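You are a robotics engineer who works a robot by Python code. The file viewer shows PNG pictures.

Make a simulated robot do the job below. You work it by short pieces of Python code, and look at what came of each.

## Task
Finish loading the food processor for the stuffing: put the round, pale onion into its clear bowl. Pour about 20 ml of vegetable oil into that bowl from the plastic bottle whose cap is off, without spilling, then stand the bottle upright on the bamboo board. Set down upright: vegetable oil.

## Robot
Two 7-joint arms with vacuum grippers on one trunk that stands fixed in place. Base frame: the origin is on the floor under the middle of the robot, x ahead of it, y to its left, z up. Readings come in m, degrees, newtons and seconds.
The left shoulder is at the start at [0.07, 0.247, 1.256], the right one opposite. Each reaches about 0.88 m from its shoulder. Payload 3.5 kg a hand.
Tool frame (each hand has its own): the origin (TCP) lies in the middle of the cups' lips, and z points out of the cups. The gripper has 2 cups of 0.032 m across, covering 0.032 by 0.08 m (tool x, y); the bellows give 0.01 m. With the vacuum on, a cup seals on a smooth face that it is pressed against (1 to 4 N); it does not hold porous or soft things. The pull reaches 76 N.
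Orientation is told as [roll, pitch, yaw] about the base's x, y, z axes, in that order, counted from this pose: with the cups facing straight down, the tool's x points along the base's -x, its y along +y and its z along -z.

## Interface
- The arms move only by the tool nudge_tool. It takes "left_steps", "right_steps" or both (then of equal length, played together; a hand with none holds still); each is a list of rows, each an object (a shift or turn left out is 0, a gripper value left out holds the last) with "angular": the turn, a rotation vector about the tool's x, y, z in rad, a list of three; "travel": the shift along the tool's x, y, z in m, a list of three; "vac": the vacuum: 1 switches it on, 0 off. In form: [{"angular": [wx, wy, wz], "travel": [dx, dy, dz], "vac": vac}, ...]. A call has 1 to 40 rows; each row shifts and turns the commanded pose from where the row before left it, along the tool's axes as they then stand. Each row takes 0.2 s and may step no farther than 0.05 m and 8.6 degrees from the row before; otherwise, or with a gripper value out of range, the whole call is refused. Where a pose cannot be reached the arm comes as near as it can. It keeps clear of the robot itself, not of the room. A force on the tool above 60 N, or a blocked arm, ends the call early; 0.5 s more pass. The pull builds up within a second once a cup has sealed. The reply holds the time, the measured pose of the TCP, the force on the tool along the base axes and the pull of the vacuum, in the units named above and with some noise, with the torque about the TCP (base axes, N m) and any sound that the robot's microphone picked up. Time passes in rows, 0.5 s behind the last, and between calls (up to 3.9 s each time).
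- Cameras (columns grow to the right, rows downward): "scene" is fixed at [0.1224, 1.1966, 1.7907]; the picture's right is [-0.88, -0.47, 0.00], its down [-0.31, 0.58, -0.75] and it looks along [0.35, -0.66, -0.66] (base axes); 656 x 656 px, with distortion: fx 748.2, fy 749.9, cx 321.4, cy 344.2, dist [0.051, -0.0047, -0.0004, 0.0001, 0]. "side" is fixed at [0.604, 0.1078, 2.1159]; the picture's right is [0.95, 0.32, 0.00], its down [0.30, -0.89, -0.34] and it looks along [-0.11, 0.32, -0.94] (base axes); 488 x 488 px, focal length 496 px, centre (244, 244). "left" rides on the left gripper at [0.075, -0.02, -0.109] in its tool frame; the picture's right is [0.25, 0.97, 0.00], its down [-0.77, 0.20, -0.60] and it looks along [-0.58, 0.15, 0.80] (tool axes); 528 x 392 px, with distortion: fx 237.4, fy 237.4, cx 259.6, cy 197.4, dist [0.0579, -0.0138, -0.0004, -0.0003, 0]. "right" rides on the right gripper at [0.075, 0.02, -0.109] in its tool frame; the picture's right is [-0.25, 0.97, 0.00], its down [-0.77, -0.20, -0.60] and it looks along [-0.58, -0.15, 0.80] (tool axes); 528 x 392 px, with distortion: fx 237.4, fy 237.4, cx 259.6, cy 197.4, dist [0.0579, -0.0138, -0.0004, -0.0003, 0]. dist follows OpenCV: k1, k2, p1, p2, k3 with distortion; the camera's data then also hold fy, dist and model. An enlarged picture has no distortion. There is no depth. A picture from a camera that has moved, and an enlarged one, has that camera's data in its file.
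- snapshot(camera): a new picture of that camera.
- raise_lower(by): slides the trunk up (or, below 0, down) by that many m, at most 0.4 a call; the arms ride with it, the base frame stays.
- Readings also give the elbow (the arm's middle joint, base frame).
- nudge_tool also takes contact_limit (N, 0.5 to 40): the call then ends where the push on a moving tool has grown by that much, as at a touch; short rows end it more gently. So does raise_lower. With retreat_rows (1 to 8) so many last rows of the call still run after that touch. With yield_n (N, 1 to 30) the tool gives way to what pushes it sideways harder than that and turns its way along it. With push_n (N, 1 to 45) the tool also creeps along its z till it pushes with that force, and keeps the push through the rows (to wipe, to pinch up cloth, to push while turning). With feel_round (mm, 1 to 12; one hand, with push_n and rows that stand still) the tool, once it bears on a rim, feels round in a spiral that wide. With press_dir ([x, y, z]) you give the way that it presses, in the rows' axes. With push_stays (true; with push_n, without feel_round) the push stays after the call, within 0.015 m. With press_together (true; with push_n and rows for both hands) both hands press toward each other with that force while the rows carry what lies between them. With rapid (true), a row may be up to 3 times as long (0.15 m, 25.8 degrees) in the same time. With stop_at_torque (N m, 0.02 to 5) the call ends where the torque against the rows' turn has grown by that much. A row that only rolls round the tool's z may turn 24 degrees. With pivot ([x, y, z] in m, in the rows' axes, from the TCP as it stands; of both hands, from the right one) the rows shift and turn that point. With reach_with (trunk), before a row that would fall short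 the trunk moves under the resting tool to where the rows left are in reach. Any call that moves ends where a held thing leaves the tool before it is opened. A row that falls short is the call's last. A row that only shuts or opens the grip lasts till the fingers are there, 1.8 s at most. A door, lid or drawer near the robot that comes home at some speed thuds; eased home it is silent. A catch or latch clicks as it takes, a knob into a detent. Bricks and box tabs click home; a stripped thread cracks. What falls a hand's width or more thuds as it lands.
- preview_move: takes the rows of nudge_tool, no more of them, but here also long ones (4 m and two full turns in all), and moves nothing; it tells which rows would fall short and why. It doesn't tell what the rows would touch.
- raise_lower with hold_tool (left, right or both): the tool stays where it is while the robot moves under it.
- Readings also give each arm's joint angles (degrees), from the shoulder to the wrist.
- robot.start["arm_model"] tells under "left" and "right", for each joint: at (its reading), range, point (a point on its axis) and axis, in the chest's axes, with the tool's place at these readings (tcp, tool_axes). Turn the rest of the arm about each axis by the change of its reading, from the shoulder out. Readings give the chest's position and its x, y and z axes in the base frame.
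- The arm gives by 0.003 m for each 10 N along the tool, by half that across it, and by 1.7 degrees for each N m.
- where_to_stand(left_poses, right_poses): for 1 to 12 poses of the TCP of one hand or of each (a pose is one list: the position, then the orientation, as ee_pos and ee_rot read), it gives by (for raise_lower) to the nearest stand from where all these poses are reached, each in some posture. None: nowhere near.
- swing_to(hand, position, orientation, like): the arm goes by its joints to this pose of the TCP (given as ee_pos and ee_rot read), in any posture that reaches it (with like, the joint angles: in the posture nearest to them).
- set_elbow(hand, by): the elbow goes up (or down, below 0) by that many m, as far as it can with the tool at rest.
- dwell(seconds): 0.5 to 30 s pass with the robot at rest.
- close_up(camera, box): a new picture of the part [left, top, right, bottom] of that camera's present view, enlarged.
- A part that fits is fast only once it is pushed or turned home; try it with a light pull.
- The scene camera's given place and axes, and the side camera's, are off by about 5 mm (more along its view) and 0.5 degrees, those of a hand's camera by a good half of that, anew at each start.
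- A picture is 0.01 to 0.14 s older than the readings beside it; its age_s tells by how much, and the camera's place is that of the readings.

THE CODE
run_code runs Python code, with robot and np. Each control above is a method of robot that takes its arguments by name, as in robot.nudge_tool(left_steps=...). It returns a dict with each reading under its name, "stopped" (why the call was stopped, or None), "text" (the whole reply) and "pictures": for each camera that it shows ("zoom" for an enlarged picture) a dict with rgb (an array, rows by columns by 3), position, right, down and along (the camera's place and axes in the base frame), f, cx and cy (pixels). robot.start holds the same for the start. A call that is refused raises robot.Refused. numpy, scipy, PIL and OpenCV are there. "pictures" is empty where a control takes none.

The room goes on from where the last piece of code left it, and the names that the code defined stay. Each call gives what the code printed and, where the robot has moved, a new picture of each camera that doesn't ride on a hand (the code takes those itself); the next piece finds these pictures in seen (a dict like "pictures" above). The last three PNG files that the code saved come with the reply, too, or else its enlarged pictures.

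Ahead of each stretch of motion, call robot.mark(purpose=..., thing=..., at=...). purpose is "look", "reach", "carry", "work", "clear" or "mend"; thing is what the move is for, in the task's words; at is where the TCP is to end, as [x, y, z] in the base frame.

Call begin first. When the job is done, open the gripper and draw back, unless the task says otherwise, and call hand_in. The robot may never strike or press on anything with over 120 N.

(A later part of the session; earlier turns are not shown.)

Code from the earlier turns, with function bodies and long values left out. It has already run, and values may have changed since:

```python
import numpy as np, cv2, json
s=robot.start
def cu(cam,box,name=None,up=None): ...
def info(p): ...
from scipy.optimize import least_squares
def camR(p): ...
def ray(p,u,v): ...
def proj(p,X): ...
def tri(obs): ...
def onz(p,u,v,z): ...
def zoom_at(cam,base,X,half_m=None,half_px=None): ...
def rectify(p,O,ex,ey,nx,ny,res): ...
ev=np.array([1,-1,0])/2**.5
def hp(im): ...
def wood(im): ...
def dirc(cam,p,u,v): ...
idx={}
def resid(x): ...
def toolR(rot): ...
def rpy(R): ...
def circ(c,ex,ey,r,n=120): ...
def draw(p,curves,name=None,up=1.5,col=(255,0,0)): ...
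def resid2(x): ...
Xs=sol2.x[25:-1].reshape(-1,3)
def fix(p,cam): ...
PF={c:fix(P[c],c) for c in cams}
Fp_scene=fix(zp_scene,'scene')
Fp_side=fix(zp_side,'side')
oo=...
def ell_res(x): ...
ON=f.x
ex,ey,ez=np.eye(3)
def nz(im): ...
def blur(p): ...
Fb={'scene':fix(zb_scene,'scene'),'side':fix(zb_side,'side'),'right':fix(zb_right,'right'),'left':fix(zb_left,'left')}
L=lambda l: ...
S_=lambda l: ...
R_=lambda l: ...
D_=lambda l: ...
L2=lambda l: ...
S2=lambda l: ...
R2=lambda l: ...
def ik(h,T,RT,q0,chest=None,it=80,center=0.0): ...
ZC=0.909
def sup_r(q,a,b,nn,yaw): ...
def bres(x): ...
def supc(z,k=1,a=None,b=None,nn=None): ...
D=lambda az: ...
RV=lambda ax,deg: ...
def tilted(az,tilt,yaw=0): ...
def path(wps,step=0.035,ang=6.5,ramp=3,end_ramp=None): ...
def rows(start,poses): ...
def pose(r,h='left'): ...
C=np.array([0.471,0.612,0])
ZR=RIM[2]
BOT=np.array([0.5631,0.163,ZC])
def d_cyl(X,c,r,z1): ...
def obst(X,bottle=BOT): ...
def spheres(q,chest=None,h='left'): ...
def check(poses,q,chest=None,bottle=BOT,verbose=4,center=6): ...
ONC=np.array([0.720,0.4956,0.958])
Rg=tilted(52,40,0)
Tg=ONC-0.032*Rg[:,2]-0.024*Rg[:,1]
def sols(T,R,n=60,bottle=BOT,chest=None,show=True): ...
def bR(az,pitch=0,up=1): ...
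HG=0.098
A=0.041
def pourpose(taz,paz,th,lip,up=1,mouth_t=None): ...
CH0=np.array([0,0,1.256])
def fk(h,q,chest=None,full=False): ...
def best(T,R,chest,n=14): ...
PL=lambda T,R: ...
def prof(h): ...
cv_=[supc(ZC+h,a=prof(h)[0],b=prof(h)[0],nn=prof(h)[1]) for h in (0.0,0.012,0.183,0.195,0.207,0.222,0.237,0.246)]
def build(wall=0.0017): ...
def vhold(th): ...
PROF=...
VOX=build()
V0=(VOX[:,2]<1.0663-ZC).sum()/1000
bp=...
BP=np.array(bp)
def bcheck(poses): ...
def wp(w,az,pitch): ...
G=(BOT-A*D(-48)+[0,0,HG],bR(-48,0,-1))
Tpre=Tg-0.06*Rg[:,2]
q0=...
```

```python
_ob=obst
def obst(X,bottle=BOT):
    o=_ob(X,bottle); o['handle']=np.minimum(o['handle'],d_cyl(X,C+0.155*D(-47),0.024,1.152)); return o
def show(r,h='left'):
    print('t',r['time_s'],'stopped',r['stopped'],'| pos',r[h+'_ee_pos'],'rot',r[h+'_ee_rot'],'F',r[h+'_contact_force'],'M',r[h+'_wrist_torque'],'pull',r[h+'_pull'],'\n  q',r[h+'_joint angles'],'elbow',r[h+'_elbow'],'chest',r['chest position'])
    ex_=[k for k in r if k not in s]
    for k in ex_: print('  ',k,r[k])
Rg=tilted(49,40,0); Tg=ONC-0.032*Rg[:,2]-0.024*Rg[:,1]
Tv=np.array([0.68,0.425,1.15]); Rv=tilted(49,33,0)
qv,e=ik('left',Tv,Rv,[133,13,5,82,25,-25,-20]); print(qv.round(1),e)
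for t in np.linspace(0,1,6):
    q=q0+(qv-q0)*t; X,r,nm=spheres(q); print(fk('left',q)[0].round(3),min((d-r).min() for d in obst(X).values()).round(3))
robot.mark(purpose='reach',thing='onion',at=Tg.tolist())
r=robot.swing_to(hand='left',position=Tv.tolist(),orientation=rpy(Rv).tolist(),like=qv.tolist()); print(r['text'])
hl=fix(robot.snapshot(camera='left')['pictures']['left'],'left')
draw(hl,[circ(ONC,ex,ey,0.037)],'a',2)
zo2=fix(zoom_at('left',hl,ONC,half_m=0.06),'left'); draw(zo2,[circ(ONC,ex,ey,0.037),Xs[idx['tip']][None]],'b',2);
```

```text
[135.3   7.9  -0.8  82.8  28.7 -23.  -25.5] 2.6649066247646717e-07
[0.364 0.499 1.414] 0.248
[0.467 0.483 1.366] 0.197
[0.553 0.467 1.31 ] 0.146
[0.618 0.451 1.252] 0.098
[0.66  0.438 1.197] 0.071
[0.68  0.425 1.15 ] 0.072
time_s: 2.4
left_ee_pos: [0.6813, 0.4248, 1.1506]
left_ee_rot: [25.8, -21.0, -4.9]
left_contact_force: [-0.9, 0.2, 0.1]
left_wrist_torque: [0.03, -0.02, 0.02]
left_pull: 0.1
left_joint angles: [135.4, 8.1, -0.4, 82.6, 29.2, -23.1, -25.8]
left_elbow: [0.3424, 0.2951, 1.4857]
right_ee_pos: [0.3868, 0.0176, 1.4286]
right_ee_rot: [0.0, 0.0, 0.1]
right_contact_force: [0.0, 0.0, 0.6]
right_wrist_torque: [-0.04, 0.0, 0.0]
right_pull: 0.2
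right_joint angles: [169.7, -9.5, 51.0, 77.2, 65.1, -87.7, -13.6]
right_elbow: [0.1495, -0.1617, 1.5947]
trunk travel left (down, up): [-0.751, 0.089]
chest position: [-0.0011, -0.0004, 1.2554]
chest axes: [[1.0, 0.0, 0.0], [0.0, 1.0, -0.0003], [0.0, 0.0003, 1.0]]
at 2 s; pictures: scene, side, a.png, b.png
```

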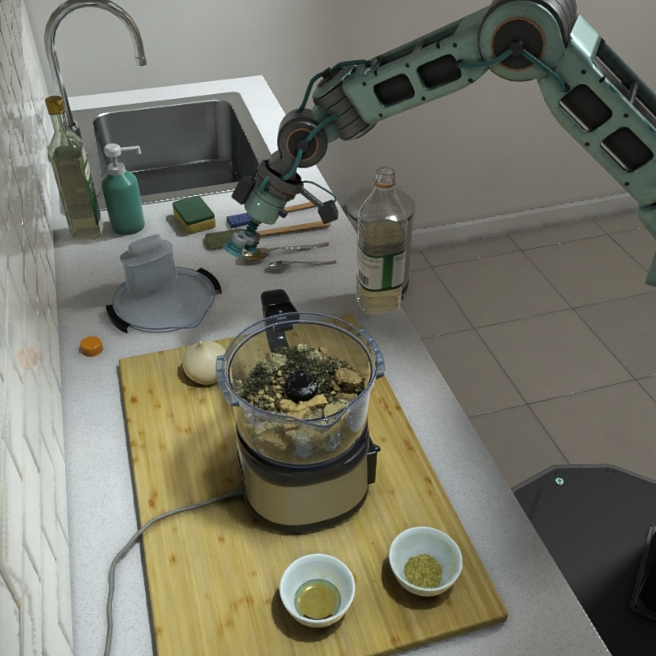

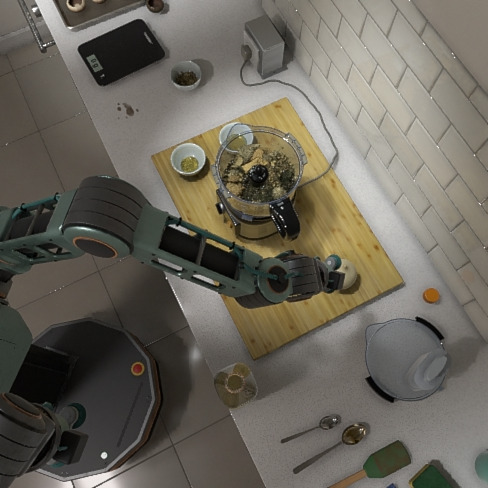

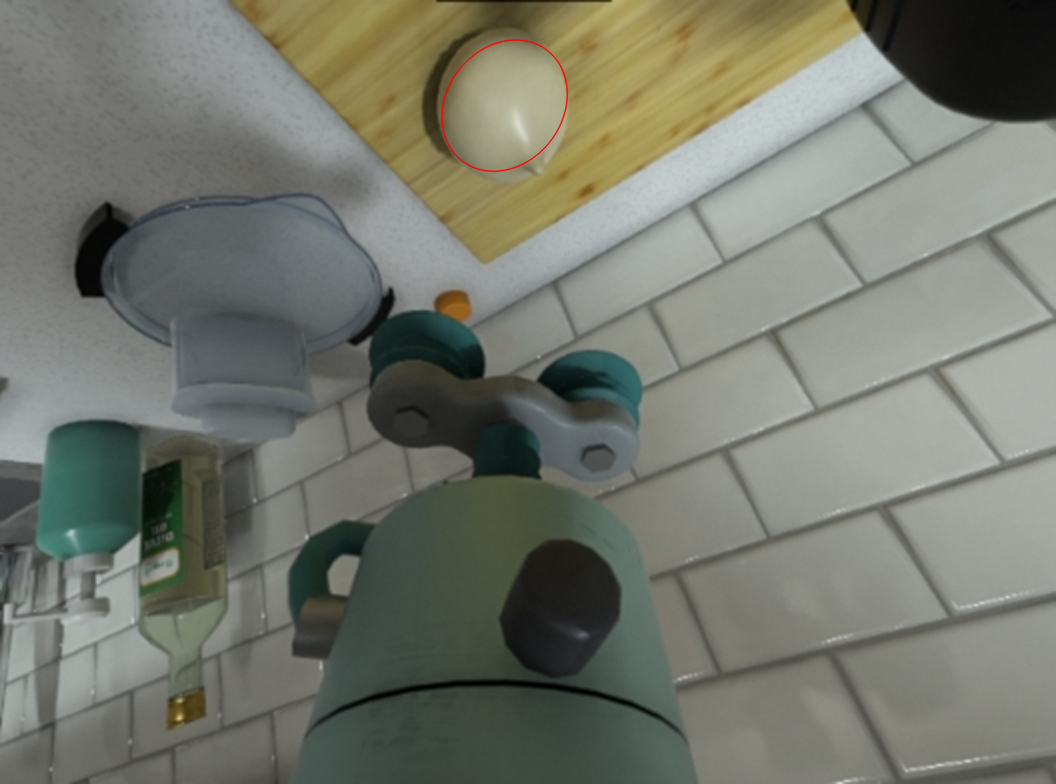

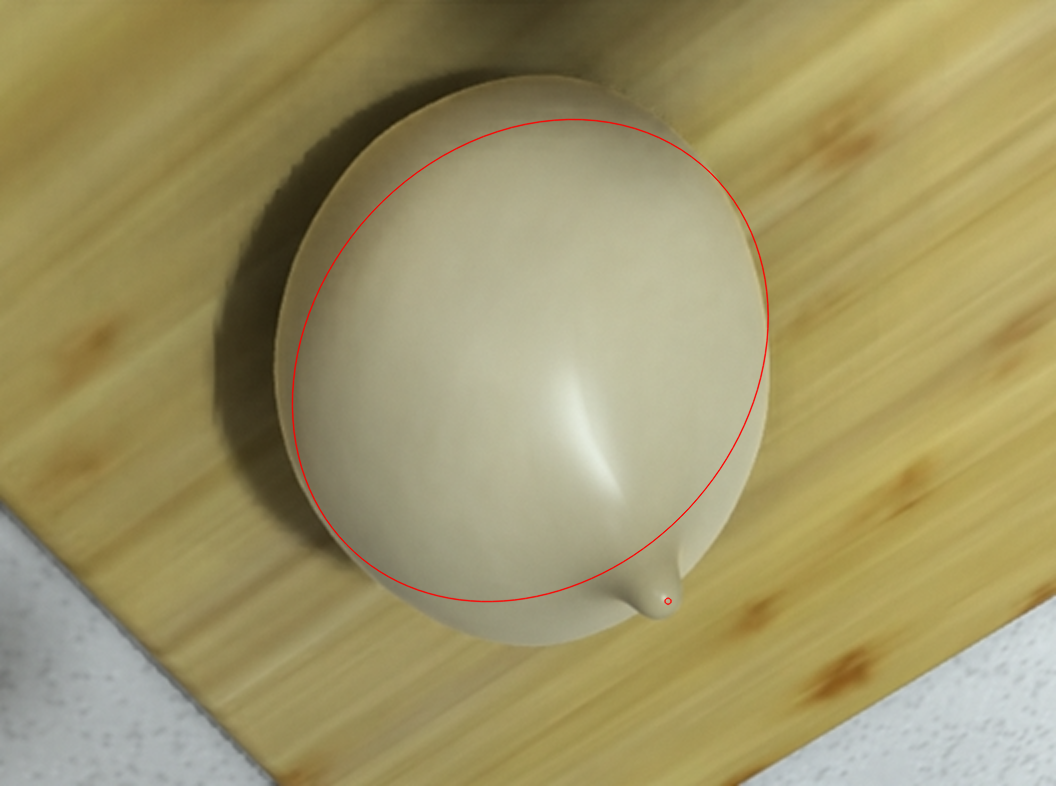

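```python
oo+=[(zo2,u/2,v/2) for u,v in [(274,370),(310,222),(400,120),(535,74),(640,108),(725,195),(770,370),(745,480),(540,646),(420,610),(320,520)]]
f=least_squares(ell_res,ON); print(f.x,(f.fun*1000).round(1)); ONC=f.x[:3].copy()
Rg=tilted(49,38,0); Tg=ONC-0.032*Rg[:,2]-0.024*Rg[:,1]
cmd=(Tv,Rv)
p=path([cmd,(Tg-0.065*Rg[:,2]+[0.003,0.003,0.012],Rg),(Tg-0.012*Rg[:,2],Rg)],step=0.03,ramp=2,end_ramp=3)
check(p,r['left_joint angles'],verbose=0)
pv=robot.preview_move(left_steps=rows(cmd,p+[(Tg+0.006*Rg[:,2],Rg)])); print(pv['text'])
if 'fall short' not in pv['text']:
    robot.mark(purpose='reach',thing='onion',at=Tg.tolist())
    rw=rows(cmd,p); rw[-1]['vac']=1
    r=robot.nudge_tool(left_steps=rw); show(r); cmd=p[-1]; print(cmd[0],rpy(cmd[1]))
    if r['stopped'] is None and np.linalg.norm(pose(r)[0]-cmd[0])<0.003:
        r=robot.nudge_tool(left_steps=[{'travel':[0,0,0.003],'vac':1}]*3+[{'travel':[0,0,0.002]}]*4,contact_limit=3.0); show(r)
        print(Rg.T@(pose(r)[0]-Tg))
hl=fix(robot.snapshot(camera='left')['pictures']['left'],'left')
z=fix(zoom_at('left',hl,ONC,half_m=0.06),'left'); draw(z,[Xs[idx['tip']][None]],'b',1.5)
z=fix(zoom_at('scene',PF['scene'],ONC+[0,0,.02],half_m=0.09),'scene'); draw(z,[Xs[idx['tip']][None]],'a',1);
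```

```text
[0.7199 0.4951 0.9573 0.0369 0.0343] [-0.1  0.2  0.5  0.3  0.1  0.9 -1.2 -1.7  0.9  0.4  0.1  0.8 -0.4  0.7  0.5 -0.2 -2.   0.3  0.3 -0.1 -0.5 -0.3  1.3  0.8  0.5  0.9  0.3 -0.4 -1.
 -1.3  0.1 -1.   0.4]
{'bowl': (0.118, 'cam', 8), 'handle': (0.057, 'body', 7), 'panel': (0.141, 'cam', 8), 'counter': (0.032, 'cup', 8), 'bottle': (0.077, 'fore', 5)}
every row is in reach
t 4.7 stopped None | pos [0.7057, 0.4538, 0.982] rot [30.5, -23.6, -6.8] F [-0.4, 0.5, 0.4] M [0.0, 0.03, -0.03] pull 0.0 
  q [113.3, 9.5, -1.4, 73.9, 25.4, -6.9, -20.6] elbow [0.4066, 0.3058, 1.3663] chest [-0.0008, -0.0005, 1.2555]
   left joints allow a turn about the tool's z of [240.0, -240.0]
[0.7047 0.4536 0.9808] [ 30.5255 -23.8229  -6.5886]
t 6.8 stopped stopped in row 7 (left hand): the force on the tool changed by as much as was asked; the commanded pose now lies on the row's line, as far along as the tool got | pos [0.712, 0.4612, 0.9693] rot [31.3, -23.7, -6.6] F [0.8, 0.1, 1.0] M [0.04, -0.02, 0.01] pull 0.1 
  q [110.6, 9.4, -1.7, 70.7, 25.5, -7.3, -20.4] elbow [0.4118, 0.3058, 1.3496] chest [-0.0011, -0.0001, 1.2555]
   left joints allow a turn about the tool's z of [250.0, -280.0]
   stopped in row 7 (left hand) the force on the tool changed by as much as was asked; the commanded pose now lies on the row's line, as far along as the tool got
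[-0.0012  0.0006  0.0036]
at 7 s; pictures: scene, side, b.png, a.png
```

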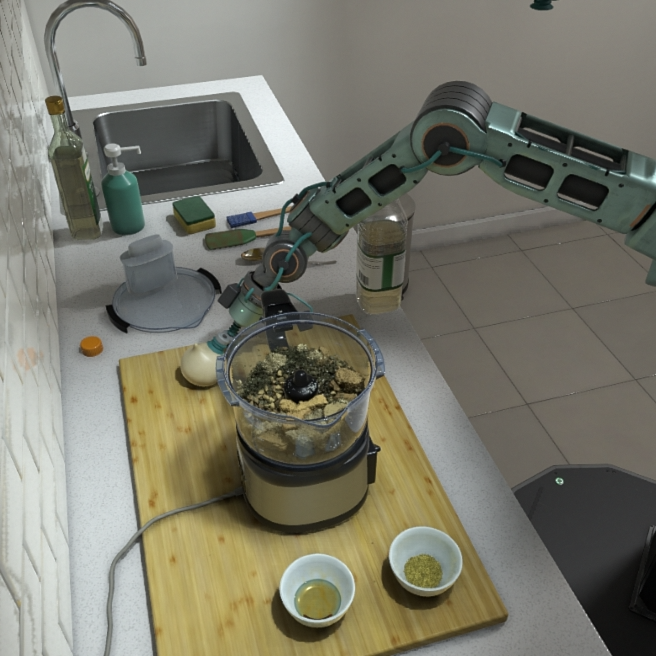

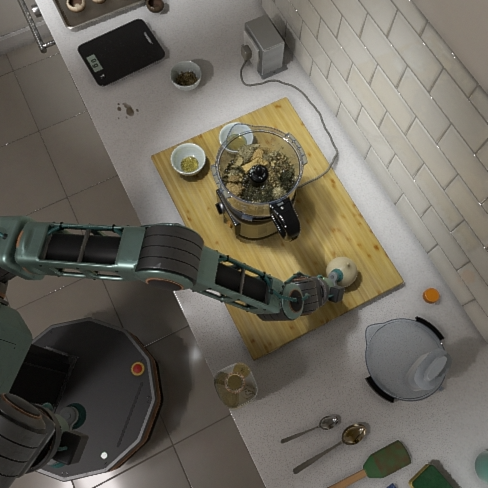

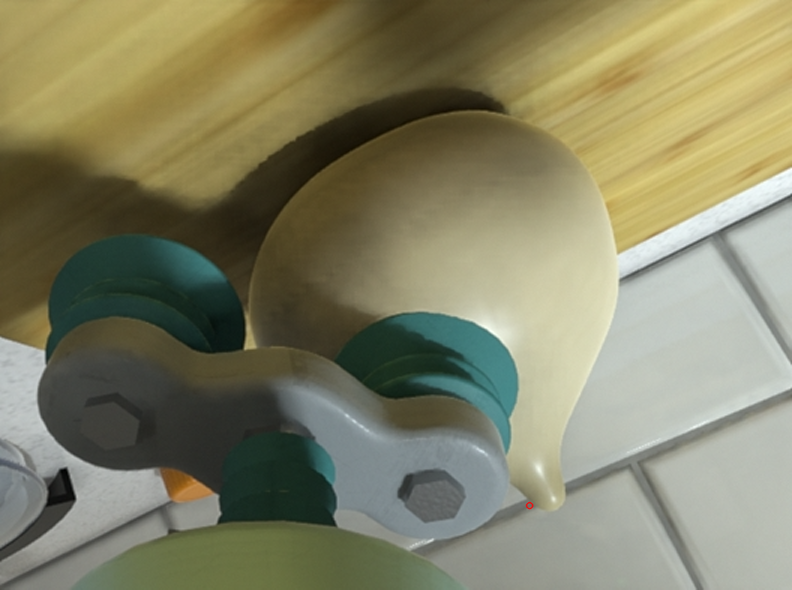

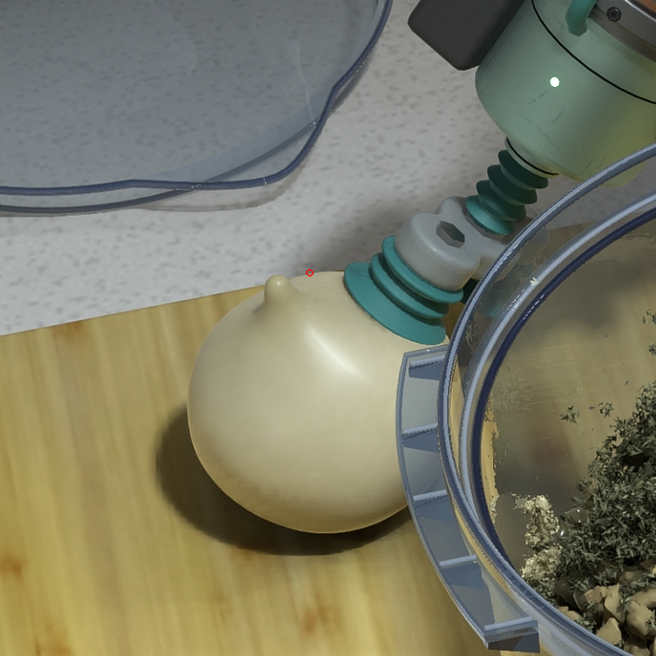

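```python
r=robot.dwell(seconds=1.0); print(r['text'])
hl=fix(robot.snapshot(camera='left')['pictures']['left'],'left')
zl=fix(zoom_at('left',hl,ONC,half_m=0.06),'left'); draw(zl,[Xs[idx['tip']][None]],'b',2)
zs1=fix(zoom_at('scene',PF['scene'],ONC+[0,0,.02],half_m=0.09),'scene'); draw(zs1,[Xs[idx['tip']][None]],'a',1.5);
zs2=fix(zoom_at('side',PF['side'],ONC+[0,0,.02],half_m=0.09),'side'); draw(zs2,[Xs[idx['tip']][None]],'c',2);
```

```text
time_s: 8.2
left_ee_pos: [0.7116, 0.4597, 0.9681]
left_ee_rot: [30.8, -24.0, -6.5]
left_contact_force: [0.4, -0.6, -0.1]
left_mean force: [-0.08, -0.01, 0.43]
left_wrist_torque: [0.03, 0.0, -0.02]
left_pull: 0.0
left_joint angles: [110.9, 9.7, -1.6, 71.1, 25.0, -6.9, -20.4]
left_elbow: [0.409, 0.3058, 1.3517]
right_ee_pos: [0.3871, 0.0174, 1.4286]
right_ee_rot: [0.0, 0.0, 0.0]
right_contact_force: [-0.2, 0.3, -0.6]
right_mean force: [0.12, -0.07, 0.11]
right_wrist_torque: [0.0, 0.02, 0.03]
right_pull: 0.0
right_joint angles: [169.7, -9.5, 50.9, 77.1, 65.1, -87.7, -13.6]
right_elbow: [0.1498, -0.1618, 1.596]
trunk travel left (down, up): [-0.751, 0.089]
chest position: [-0.0009, -0.0006, 1.2555]
chest axes: [[1.0, 0.0, -0.0001], [0.0, 1.0, -0.0001], [0.0001, 0.0001, 1.0]]
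at 8 s; pictures: scene, side, b.png, a.png, c.png
```

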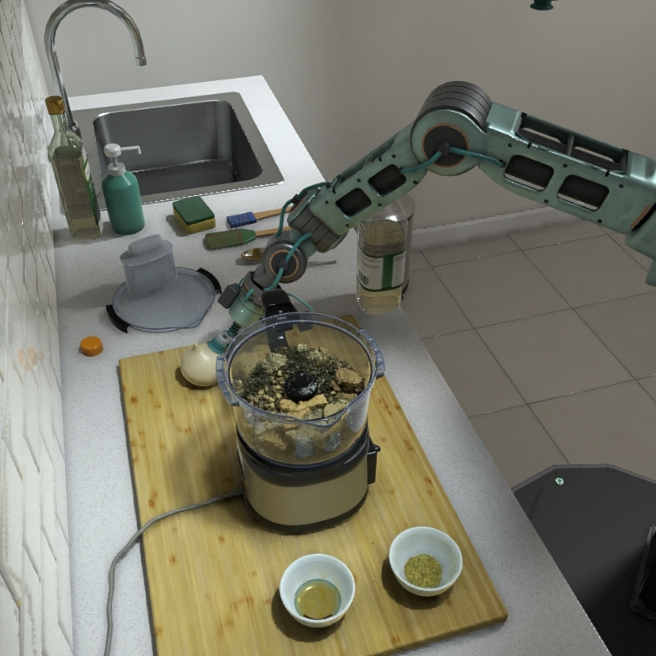

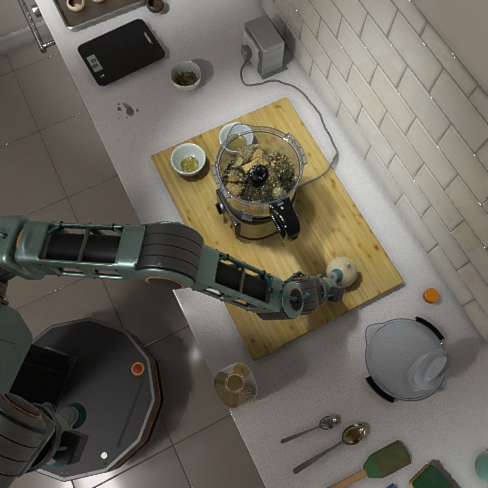

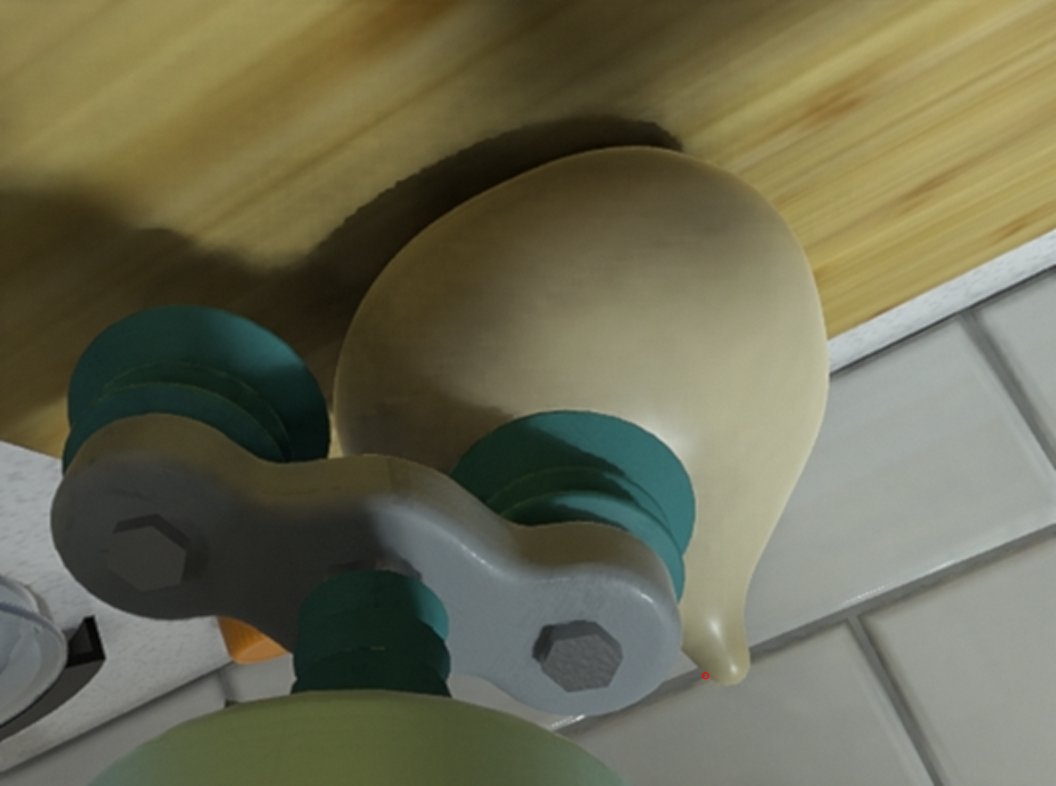

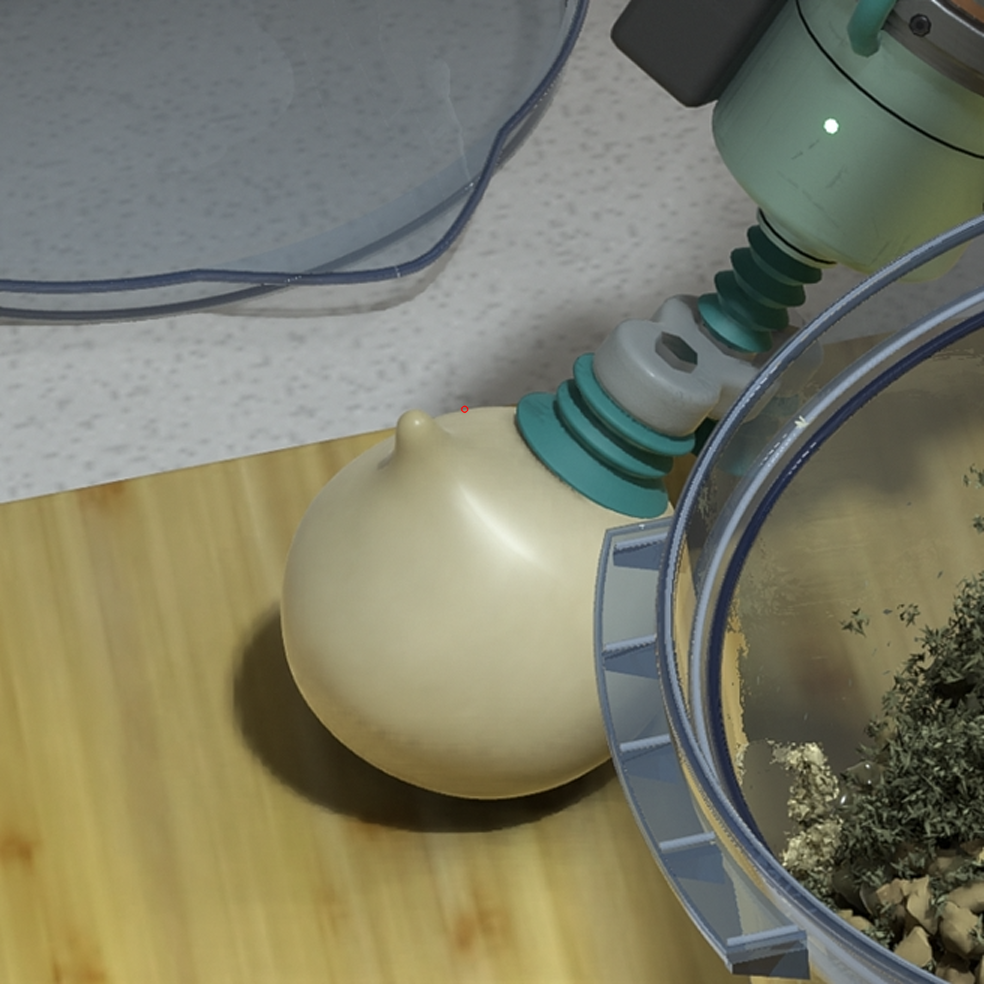

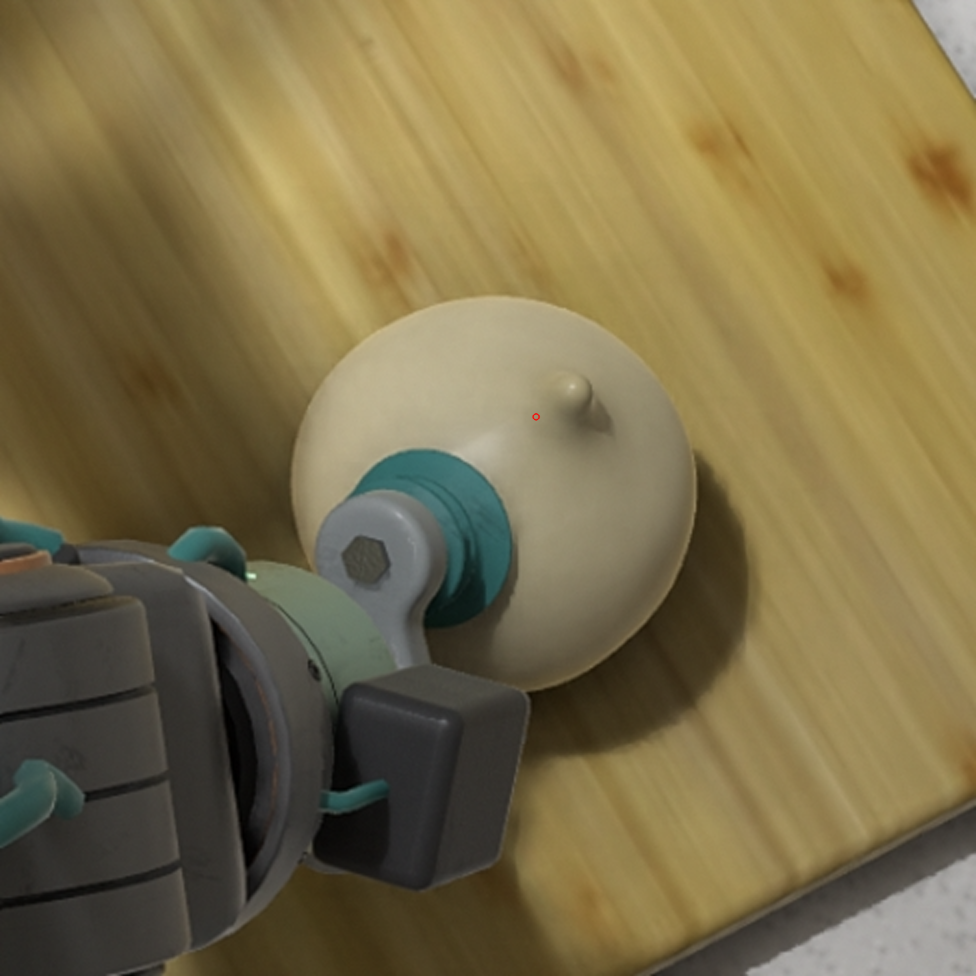

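```python
robot.mark(purpose='reach',thing='onion',at=(pose(r)[0]+[0,0,-0.004]).tolist())
dirw=tilted(49,18)[:,2]
r=robot.nudge_tool(left_steps=[{'travel':(Rg.T@dirw*0.001).tolist(),'vac':1}]*3+[{'vac':1}]*4); show(r)
z=cu('left',[170,130,350,264],'b',2)
zs1=fix(zoom_at('scene',PF['scene'],ONC+[0,0,.02],half_m=0.09),'scene'); draw(zs1,[Xs[idx['tip']][None]],'a',1.5);
```

```text
t 9.6 stopped None | pos [0.7111, 0.4611, 0.9663] rot [32.4, -23.8, -6.7] F [0.2, 0.9, 0.4] M [0.88, -0.04, 0.35] pull 37.5 
  q [110.0, 9.0, -1.9, 70.5, 26.1, -6.8, -20.0] elbow [0.4113, 0.3034, 1.3479] chest [0.0002, 0.0001, 1.2565]
   left_mean force [-0.38, 0.36, 0.23]
   right_mean force [0.19, -0.22, -0.02]
   left joints allow a turn about the tool's z of [250.0, -280.0]
at 10 s; pictures: scene, side, b.png, a.png
```

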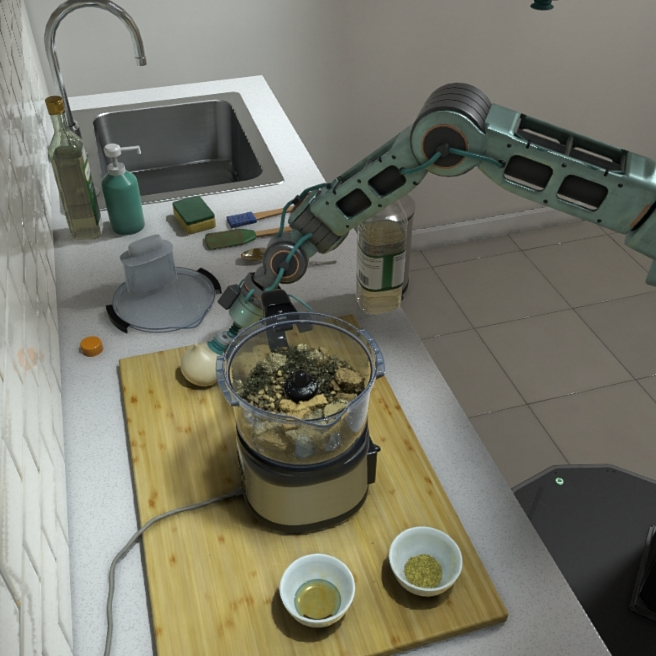

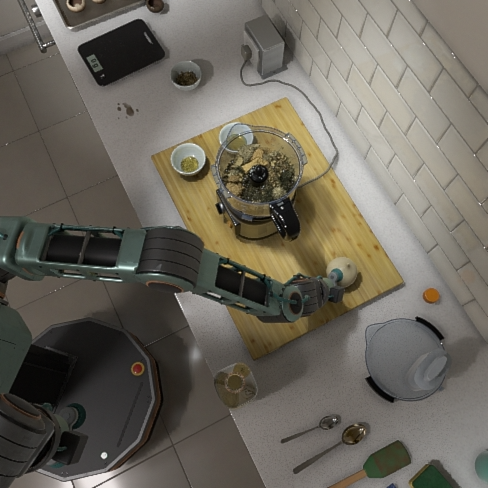

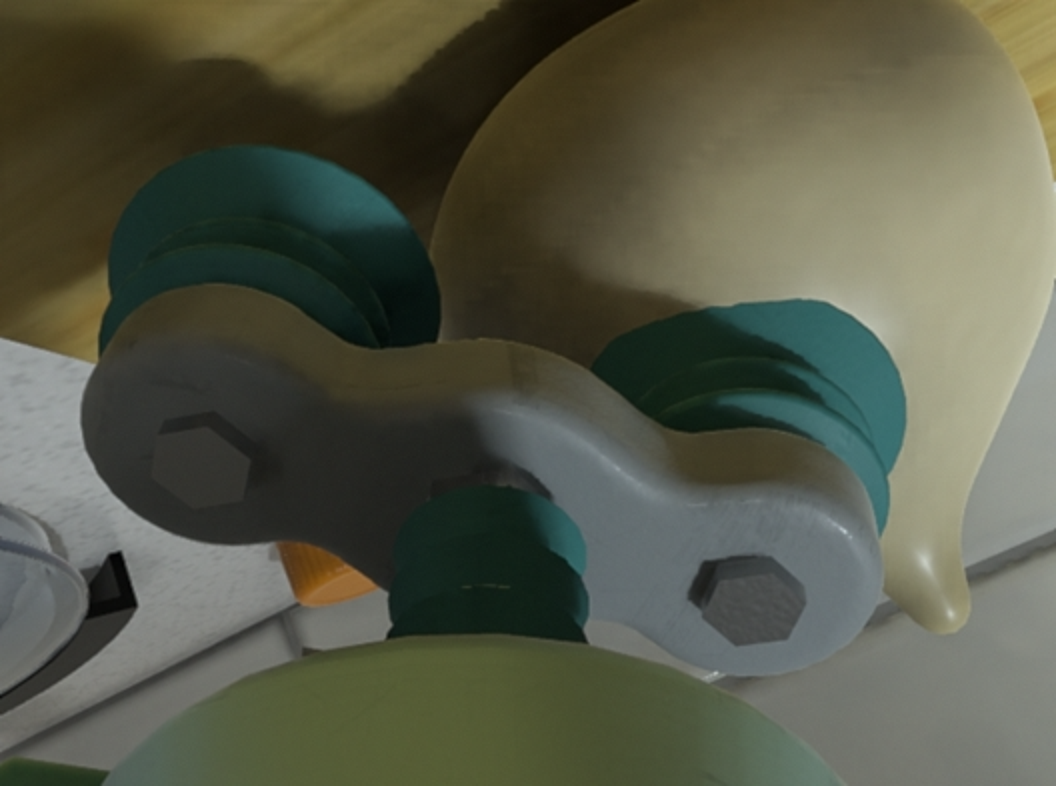

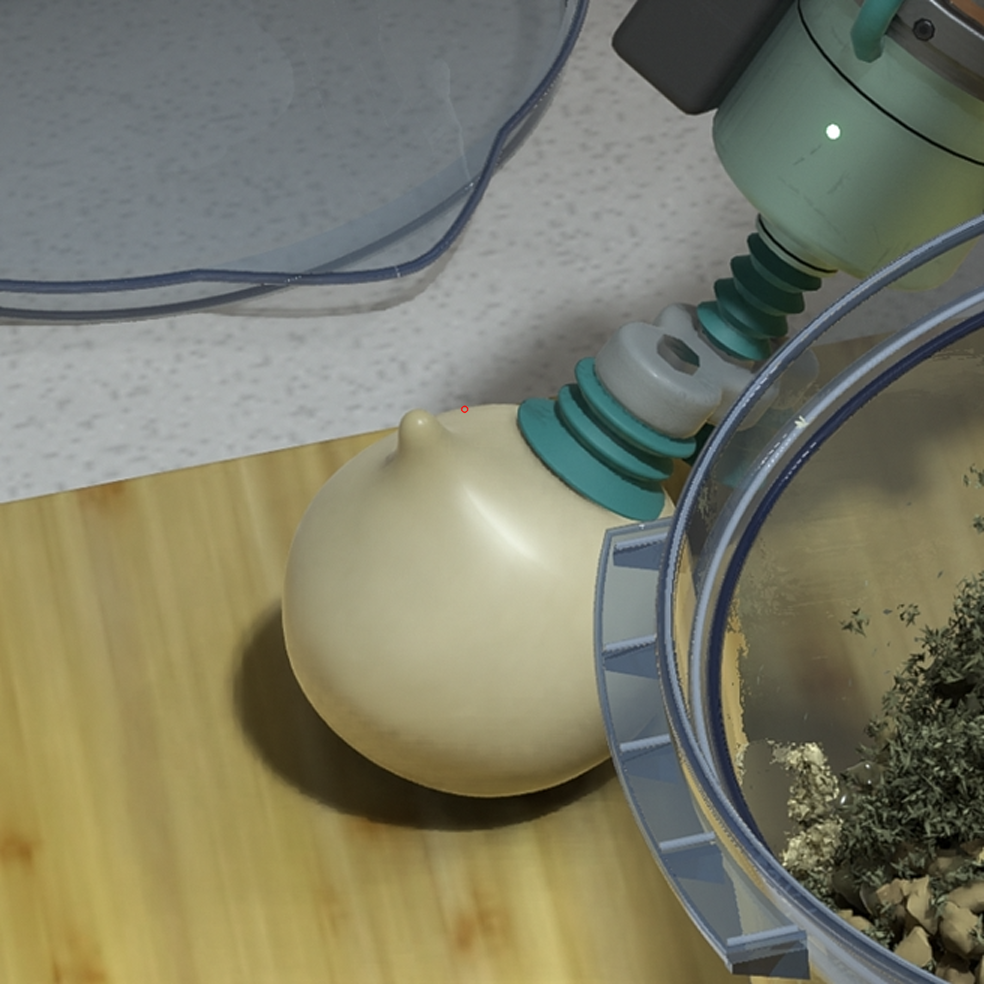

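```python
Tm,Rm=pose(r); on_t=Rg.T@(np.array([0.7222,0.4975,0.958])-np.array([0.7122,0.4604,0.9653])); print(on_t)
cmd=(np.array([0.7122,0.4604,0.9653]),Rg)
Rd=tilted(52,12,-10); OD=C+0.047*D(62)+[0,0,1.145]
Td=OD-Rd@on_t
p=path([cmd,(cmd[0]+[-0.003,0.003,0.07],Rg),(np.array([0.685,0.50,1.20]),tilted(50,28,-3)),(np.array([0.60,0.575,1.275]),tilted(51,18,-7)),(Td+[0.02,-0.005,0.09],Rd),(Td+[0,0,0.055],Rd)],step=0.028,ramp=3)
check(p,r['left_joint angles'],verbose=0)
oc=np.array([T+R@on_t for T,R in p]); print({k:round((d-0.038)[2:].min(),3) for k,d in obst(oc).items()},(np.hypot(np.linalg.norm(oc[:,:2]-C[:2],axis=1)-0.097,oc[:,2]-ZR)-0.038).round(3)[-12:])
pv=robot.preview_move(left_steps=rows(cmd,p+[(Td-[0,0,0.02],Rd)])); print(pv['text'],len(p))
if 'fall short' not in pv['text']:
    robot.mark(purpose='carry',thing='onion',at=Td.tolist())
    r=robot.nudge_tool(left_steps=rows(cmd,p)); show(r); cmd=p[-1]; print(cmd[0],rpy(cmd[1]))
    oc=cmd[0]+cmd[1]@on_t
    def sil(p,c,rad):
        d=c-p['position']; d/=np.linalg.norm(d); a=np.cross(d,ez); a/=np.linalg.norm(a); return circ(c,a,np.cross(d,a),rad)
    zz={}
    for c in ('scene','side'):
        zz[c]=fix(zoom_at(c,PF[c],C+[0,0.02,1.18],half_m=0.13),c); draw(zz[c],[sil(zz[c],oc,0.037)],c,1.5)
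    hl=fix(robot.snapshot(camera='left')['pictures']['left'],'left'); draw(hl,[sil(hl,oc,0.037)],'b',2)
```

```text
[-0.0022  0.0282  0.027 ]
{'bowl': (0.048, 'cup', 22), 'handle': (0.042, 'cam', 6), 'panel': (0.14, 'cam', 0), 'counter': (0.023, 'cup', 0), 'bottle': (0.084, 'fore', 0)}
{'bowl': np.float64(-0.001), 'handle': np.float64(0.066), 'panel': np.float64(0.148), 'counter': np.float64(0.031), 'bottle': np.float64(0.286)} [0.092 0.085 0.078 0.072 0.064 0.055 0.05  0.047 0.045 0.035 0.028 0.024]
every row is in reach 23
t 14.7 stopped None | pos [0.482, 0.6236, 1.2212] rot [11.0, -5.8, -10.6] F [0.1, 0.6, -0.9] M [0.87, -0.14, 0.08] pull 37.2 
  q [157.9, 23.8, -30.1, 87.8, 16.0, -47.7, -61.0] elbow [0.2135, 0.4039, 1.5411] chest [0.0002, 0.0005, 1.2562]
   left joints allow a turn about the tool's z of [160.0, -260.0]
[0.4829 0.6222 1.221 ] [ 10.6294  -5.6015 -10.5215]
at 15 s; pictures: scene, side, scene.png, side.png, b.png
```

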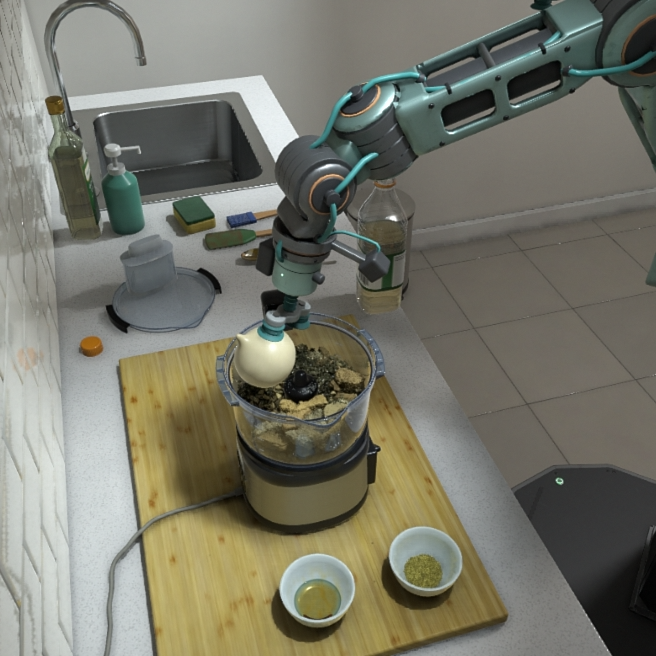

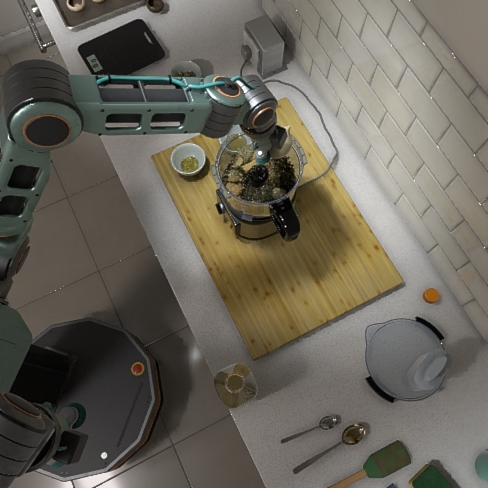

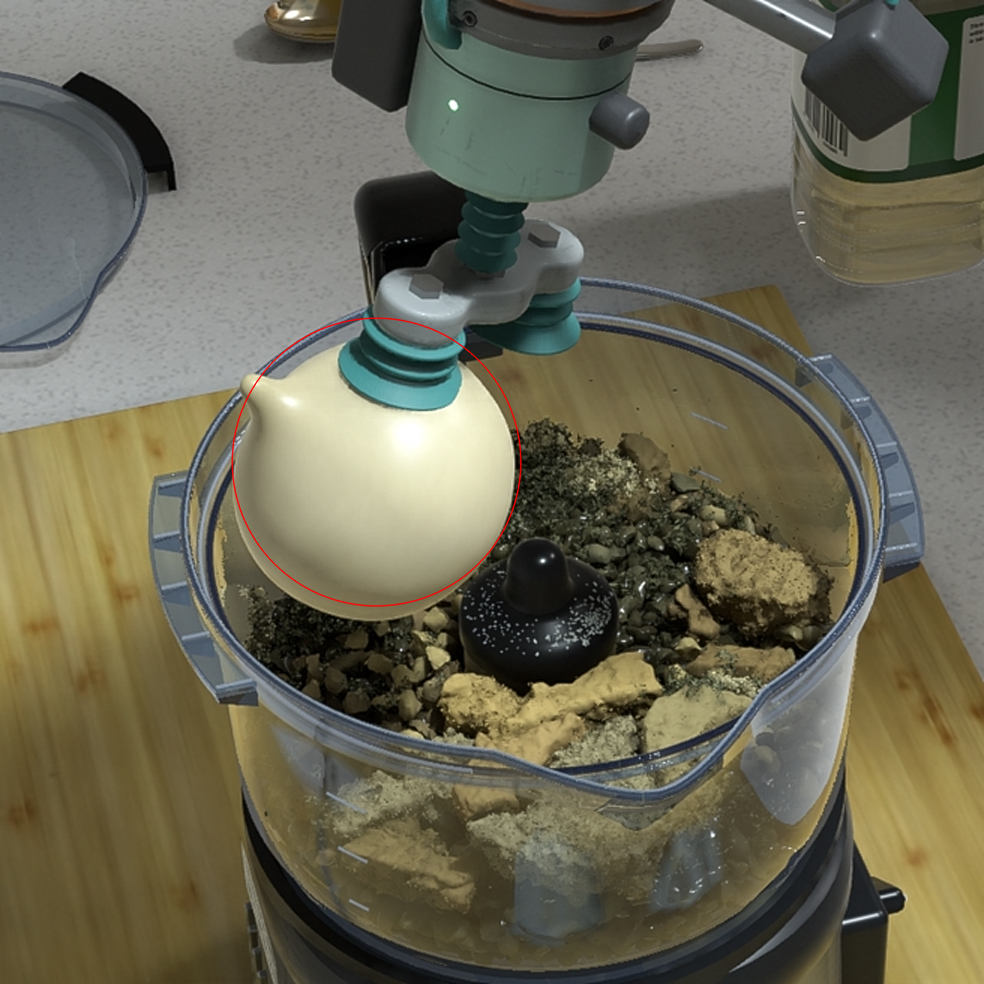

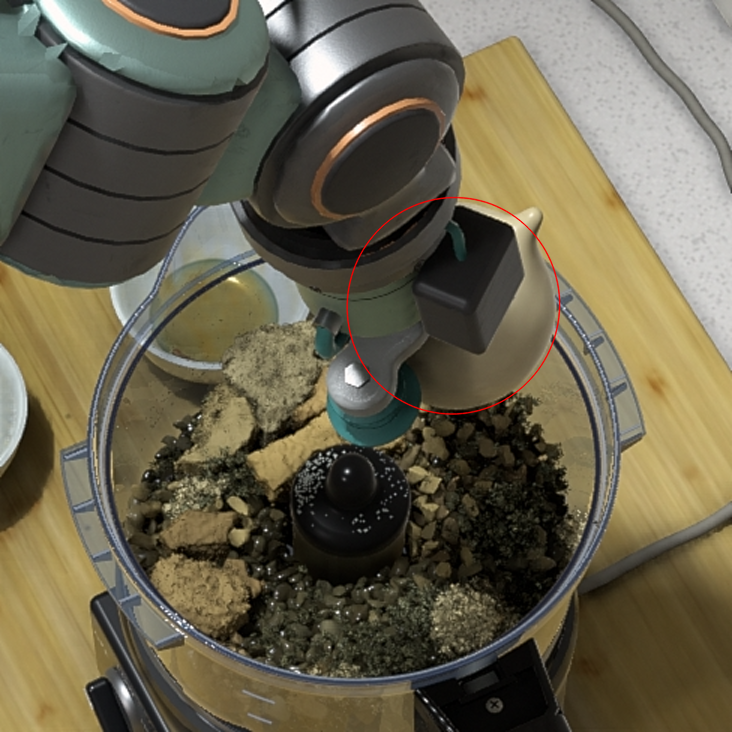

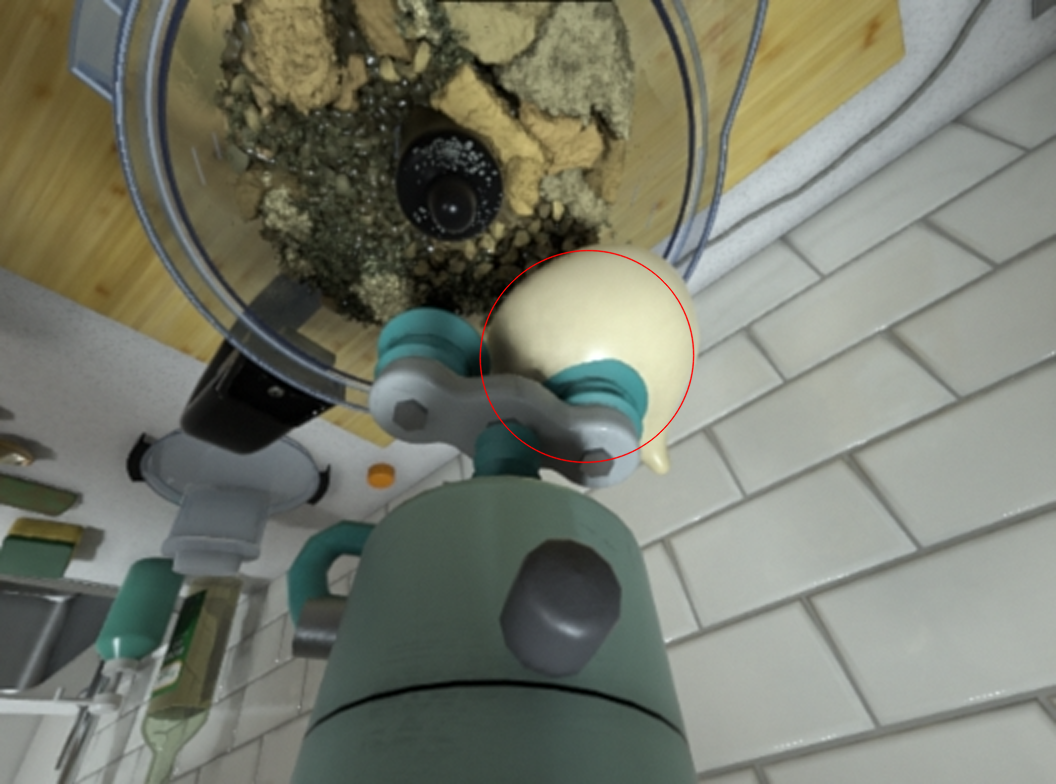

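```python
robot.mark(purpose='carry',thing='onion',at=Td.tolist())
def wrows(R,ds,**k): return [dict(travel=(R.T@np.array(d,float)).tolist(),**k) for d in ds]
r=robot.nudge_tool(left_steps=wrows(Rd,[[0,-0.001,-0.01],[0,-0.0005,-0.014],[0,0,-0.012],[0,0,-0.006]]+[[0,0,-0.003]]*9),contact_limit=4.0); show(r)
for c in ('scene','side'):
    zz[c]=fix(zoom_at(c,PF[c],C+[0,0.02,1.15],half_m=0.13),c); draw(zz[c],[],c,1.5)
hl=fix(robot.snapshot(camera='left')['pictures']['left'],'left'); draw(hl,[],'b',2);
```

```text
t 18.3 stopped stopped in row 11 (left hand): the force on the tool changed by as much as was asked; the commanded pose now lies on the row's line, as far along as the tool got | pos [0.4816, 0.6218, 1.165] rot [10.4, -5.6, -10.6] F [0.5, -0.3, -1.2] M [0.83, -0.11, 0.08] pull 37.7 
  q [154.4, 27.0, -28.8, 90.9, 15.0, -40.9, -59.8] elbow [0.228, 0.4228, 1.5232] chest [0.0005, 0.0006, 1.2569]
   left joints allow a turn about the tool's z of [160.0, -260.0]
   stopped in row 11 (left hand) the force on the tool changed by as much as was asked; the commanded pose now lies on the row's line, as far along as the tool got
at 19 s; pictures: scene, side, scene.png, side.png, b.png
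```

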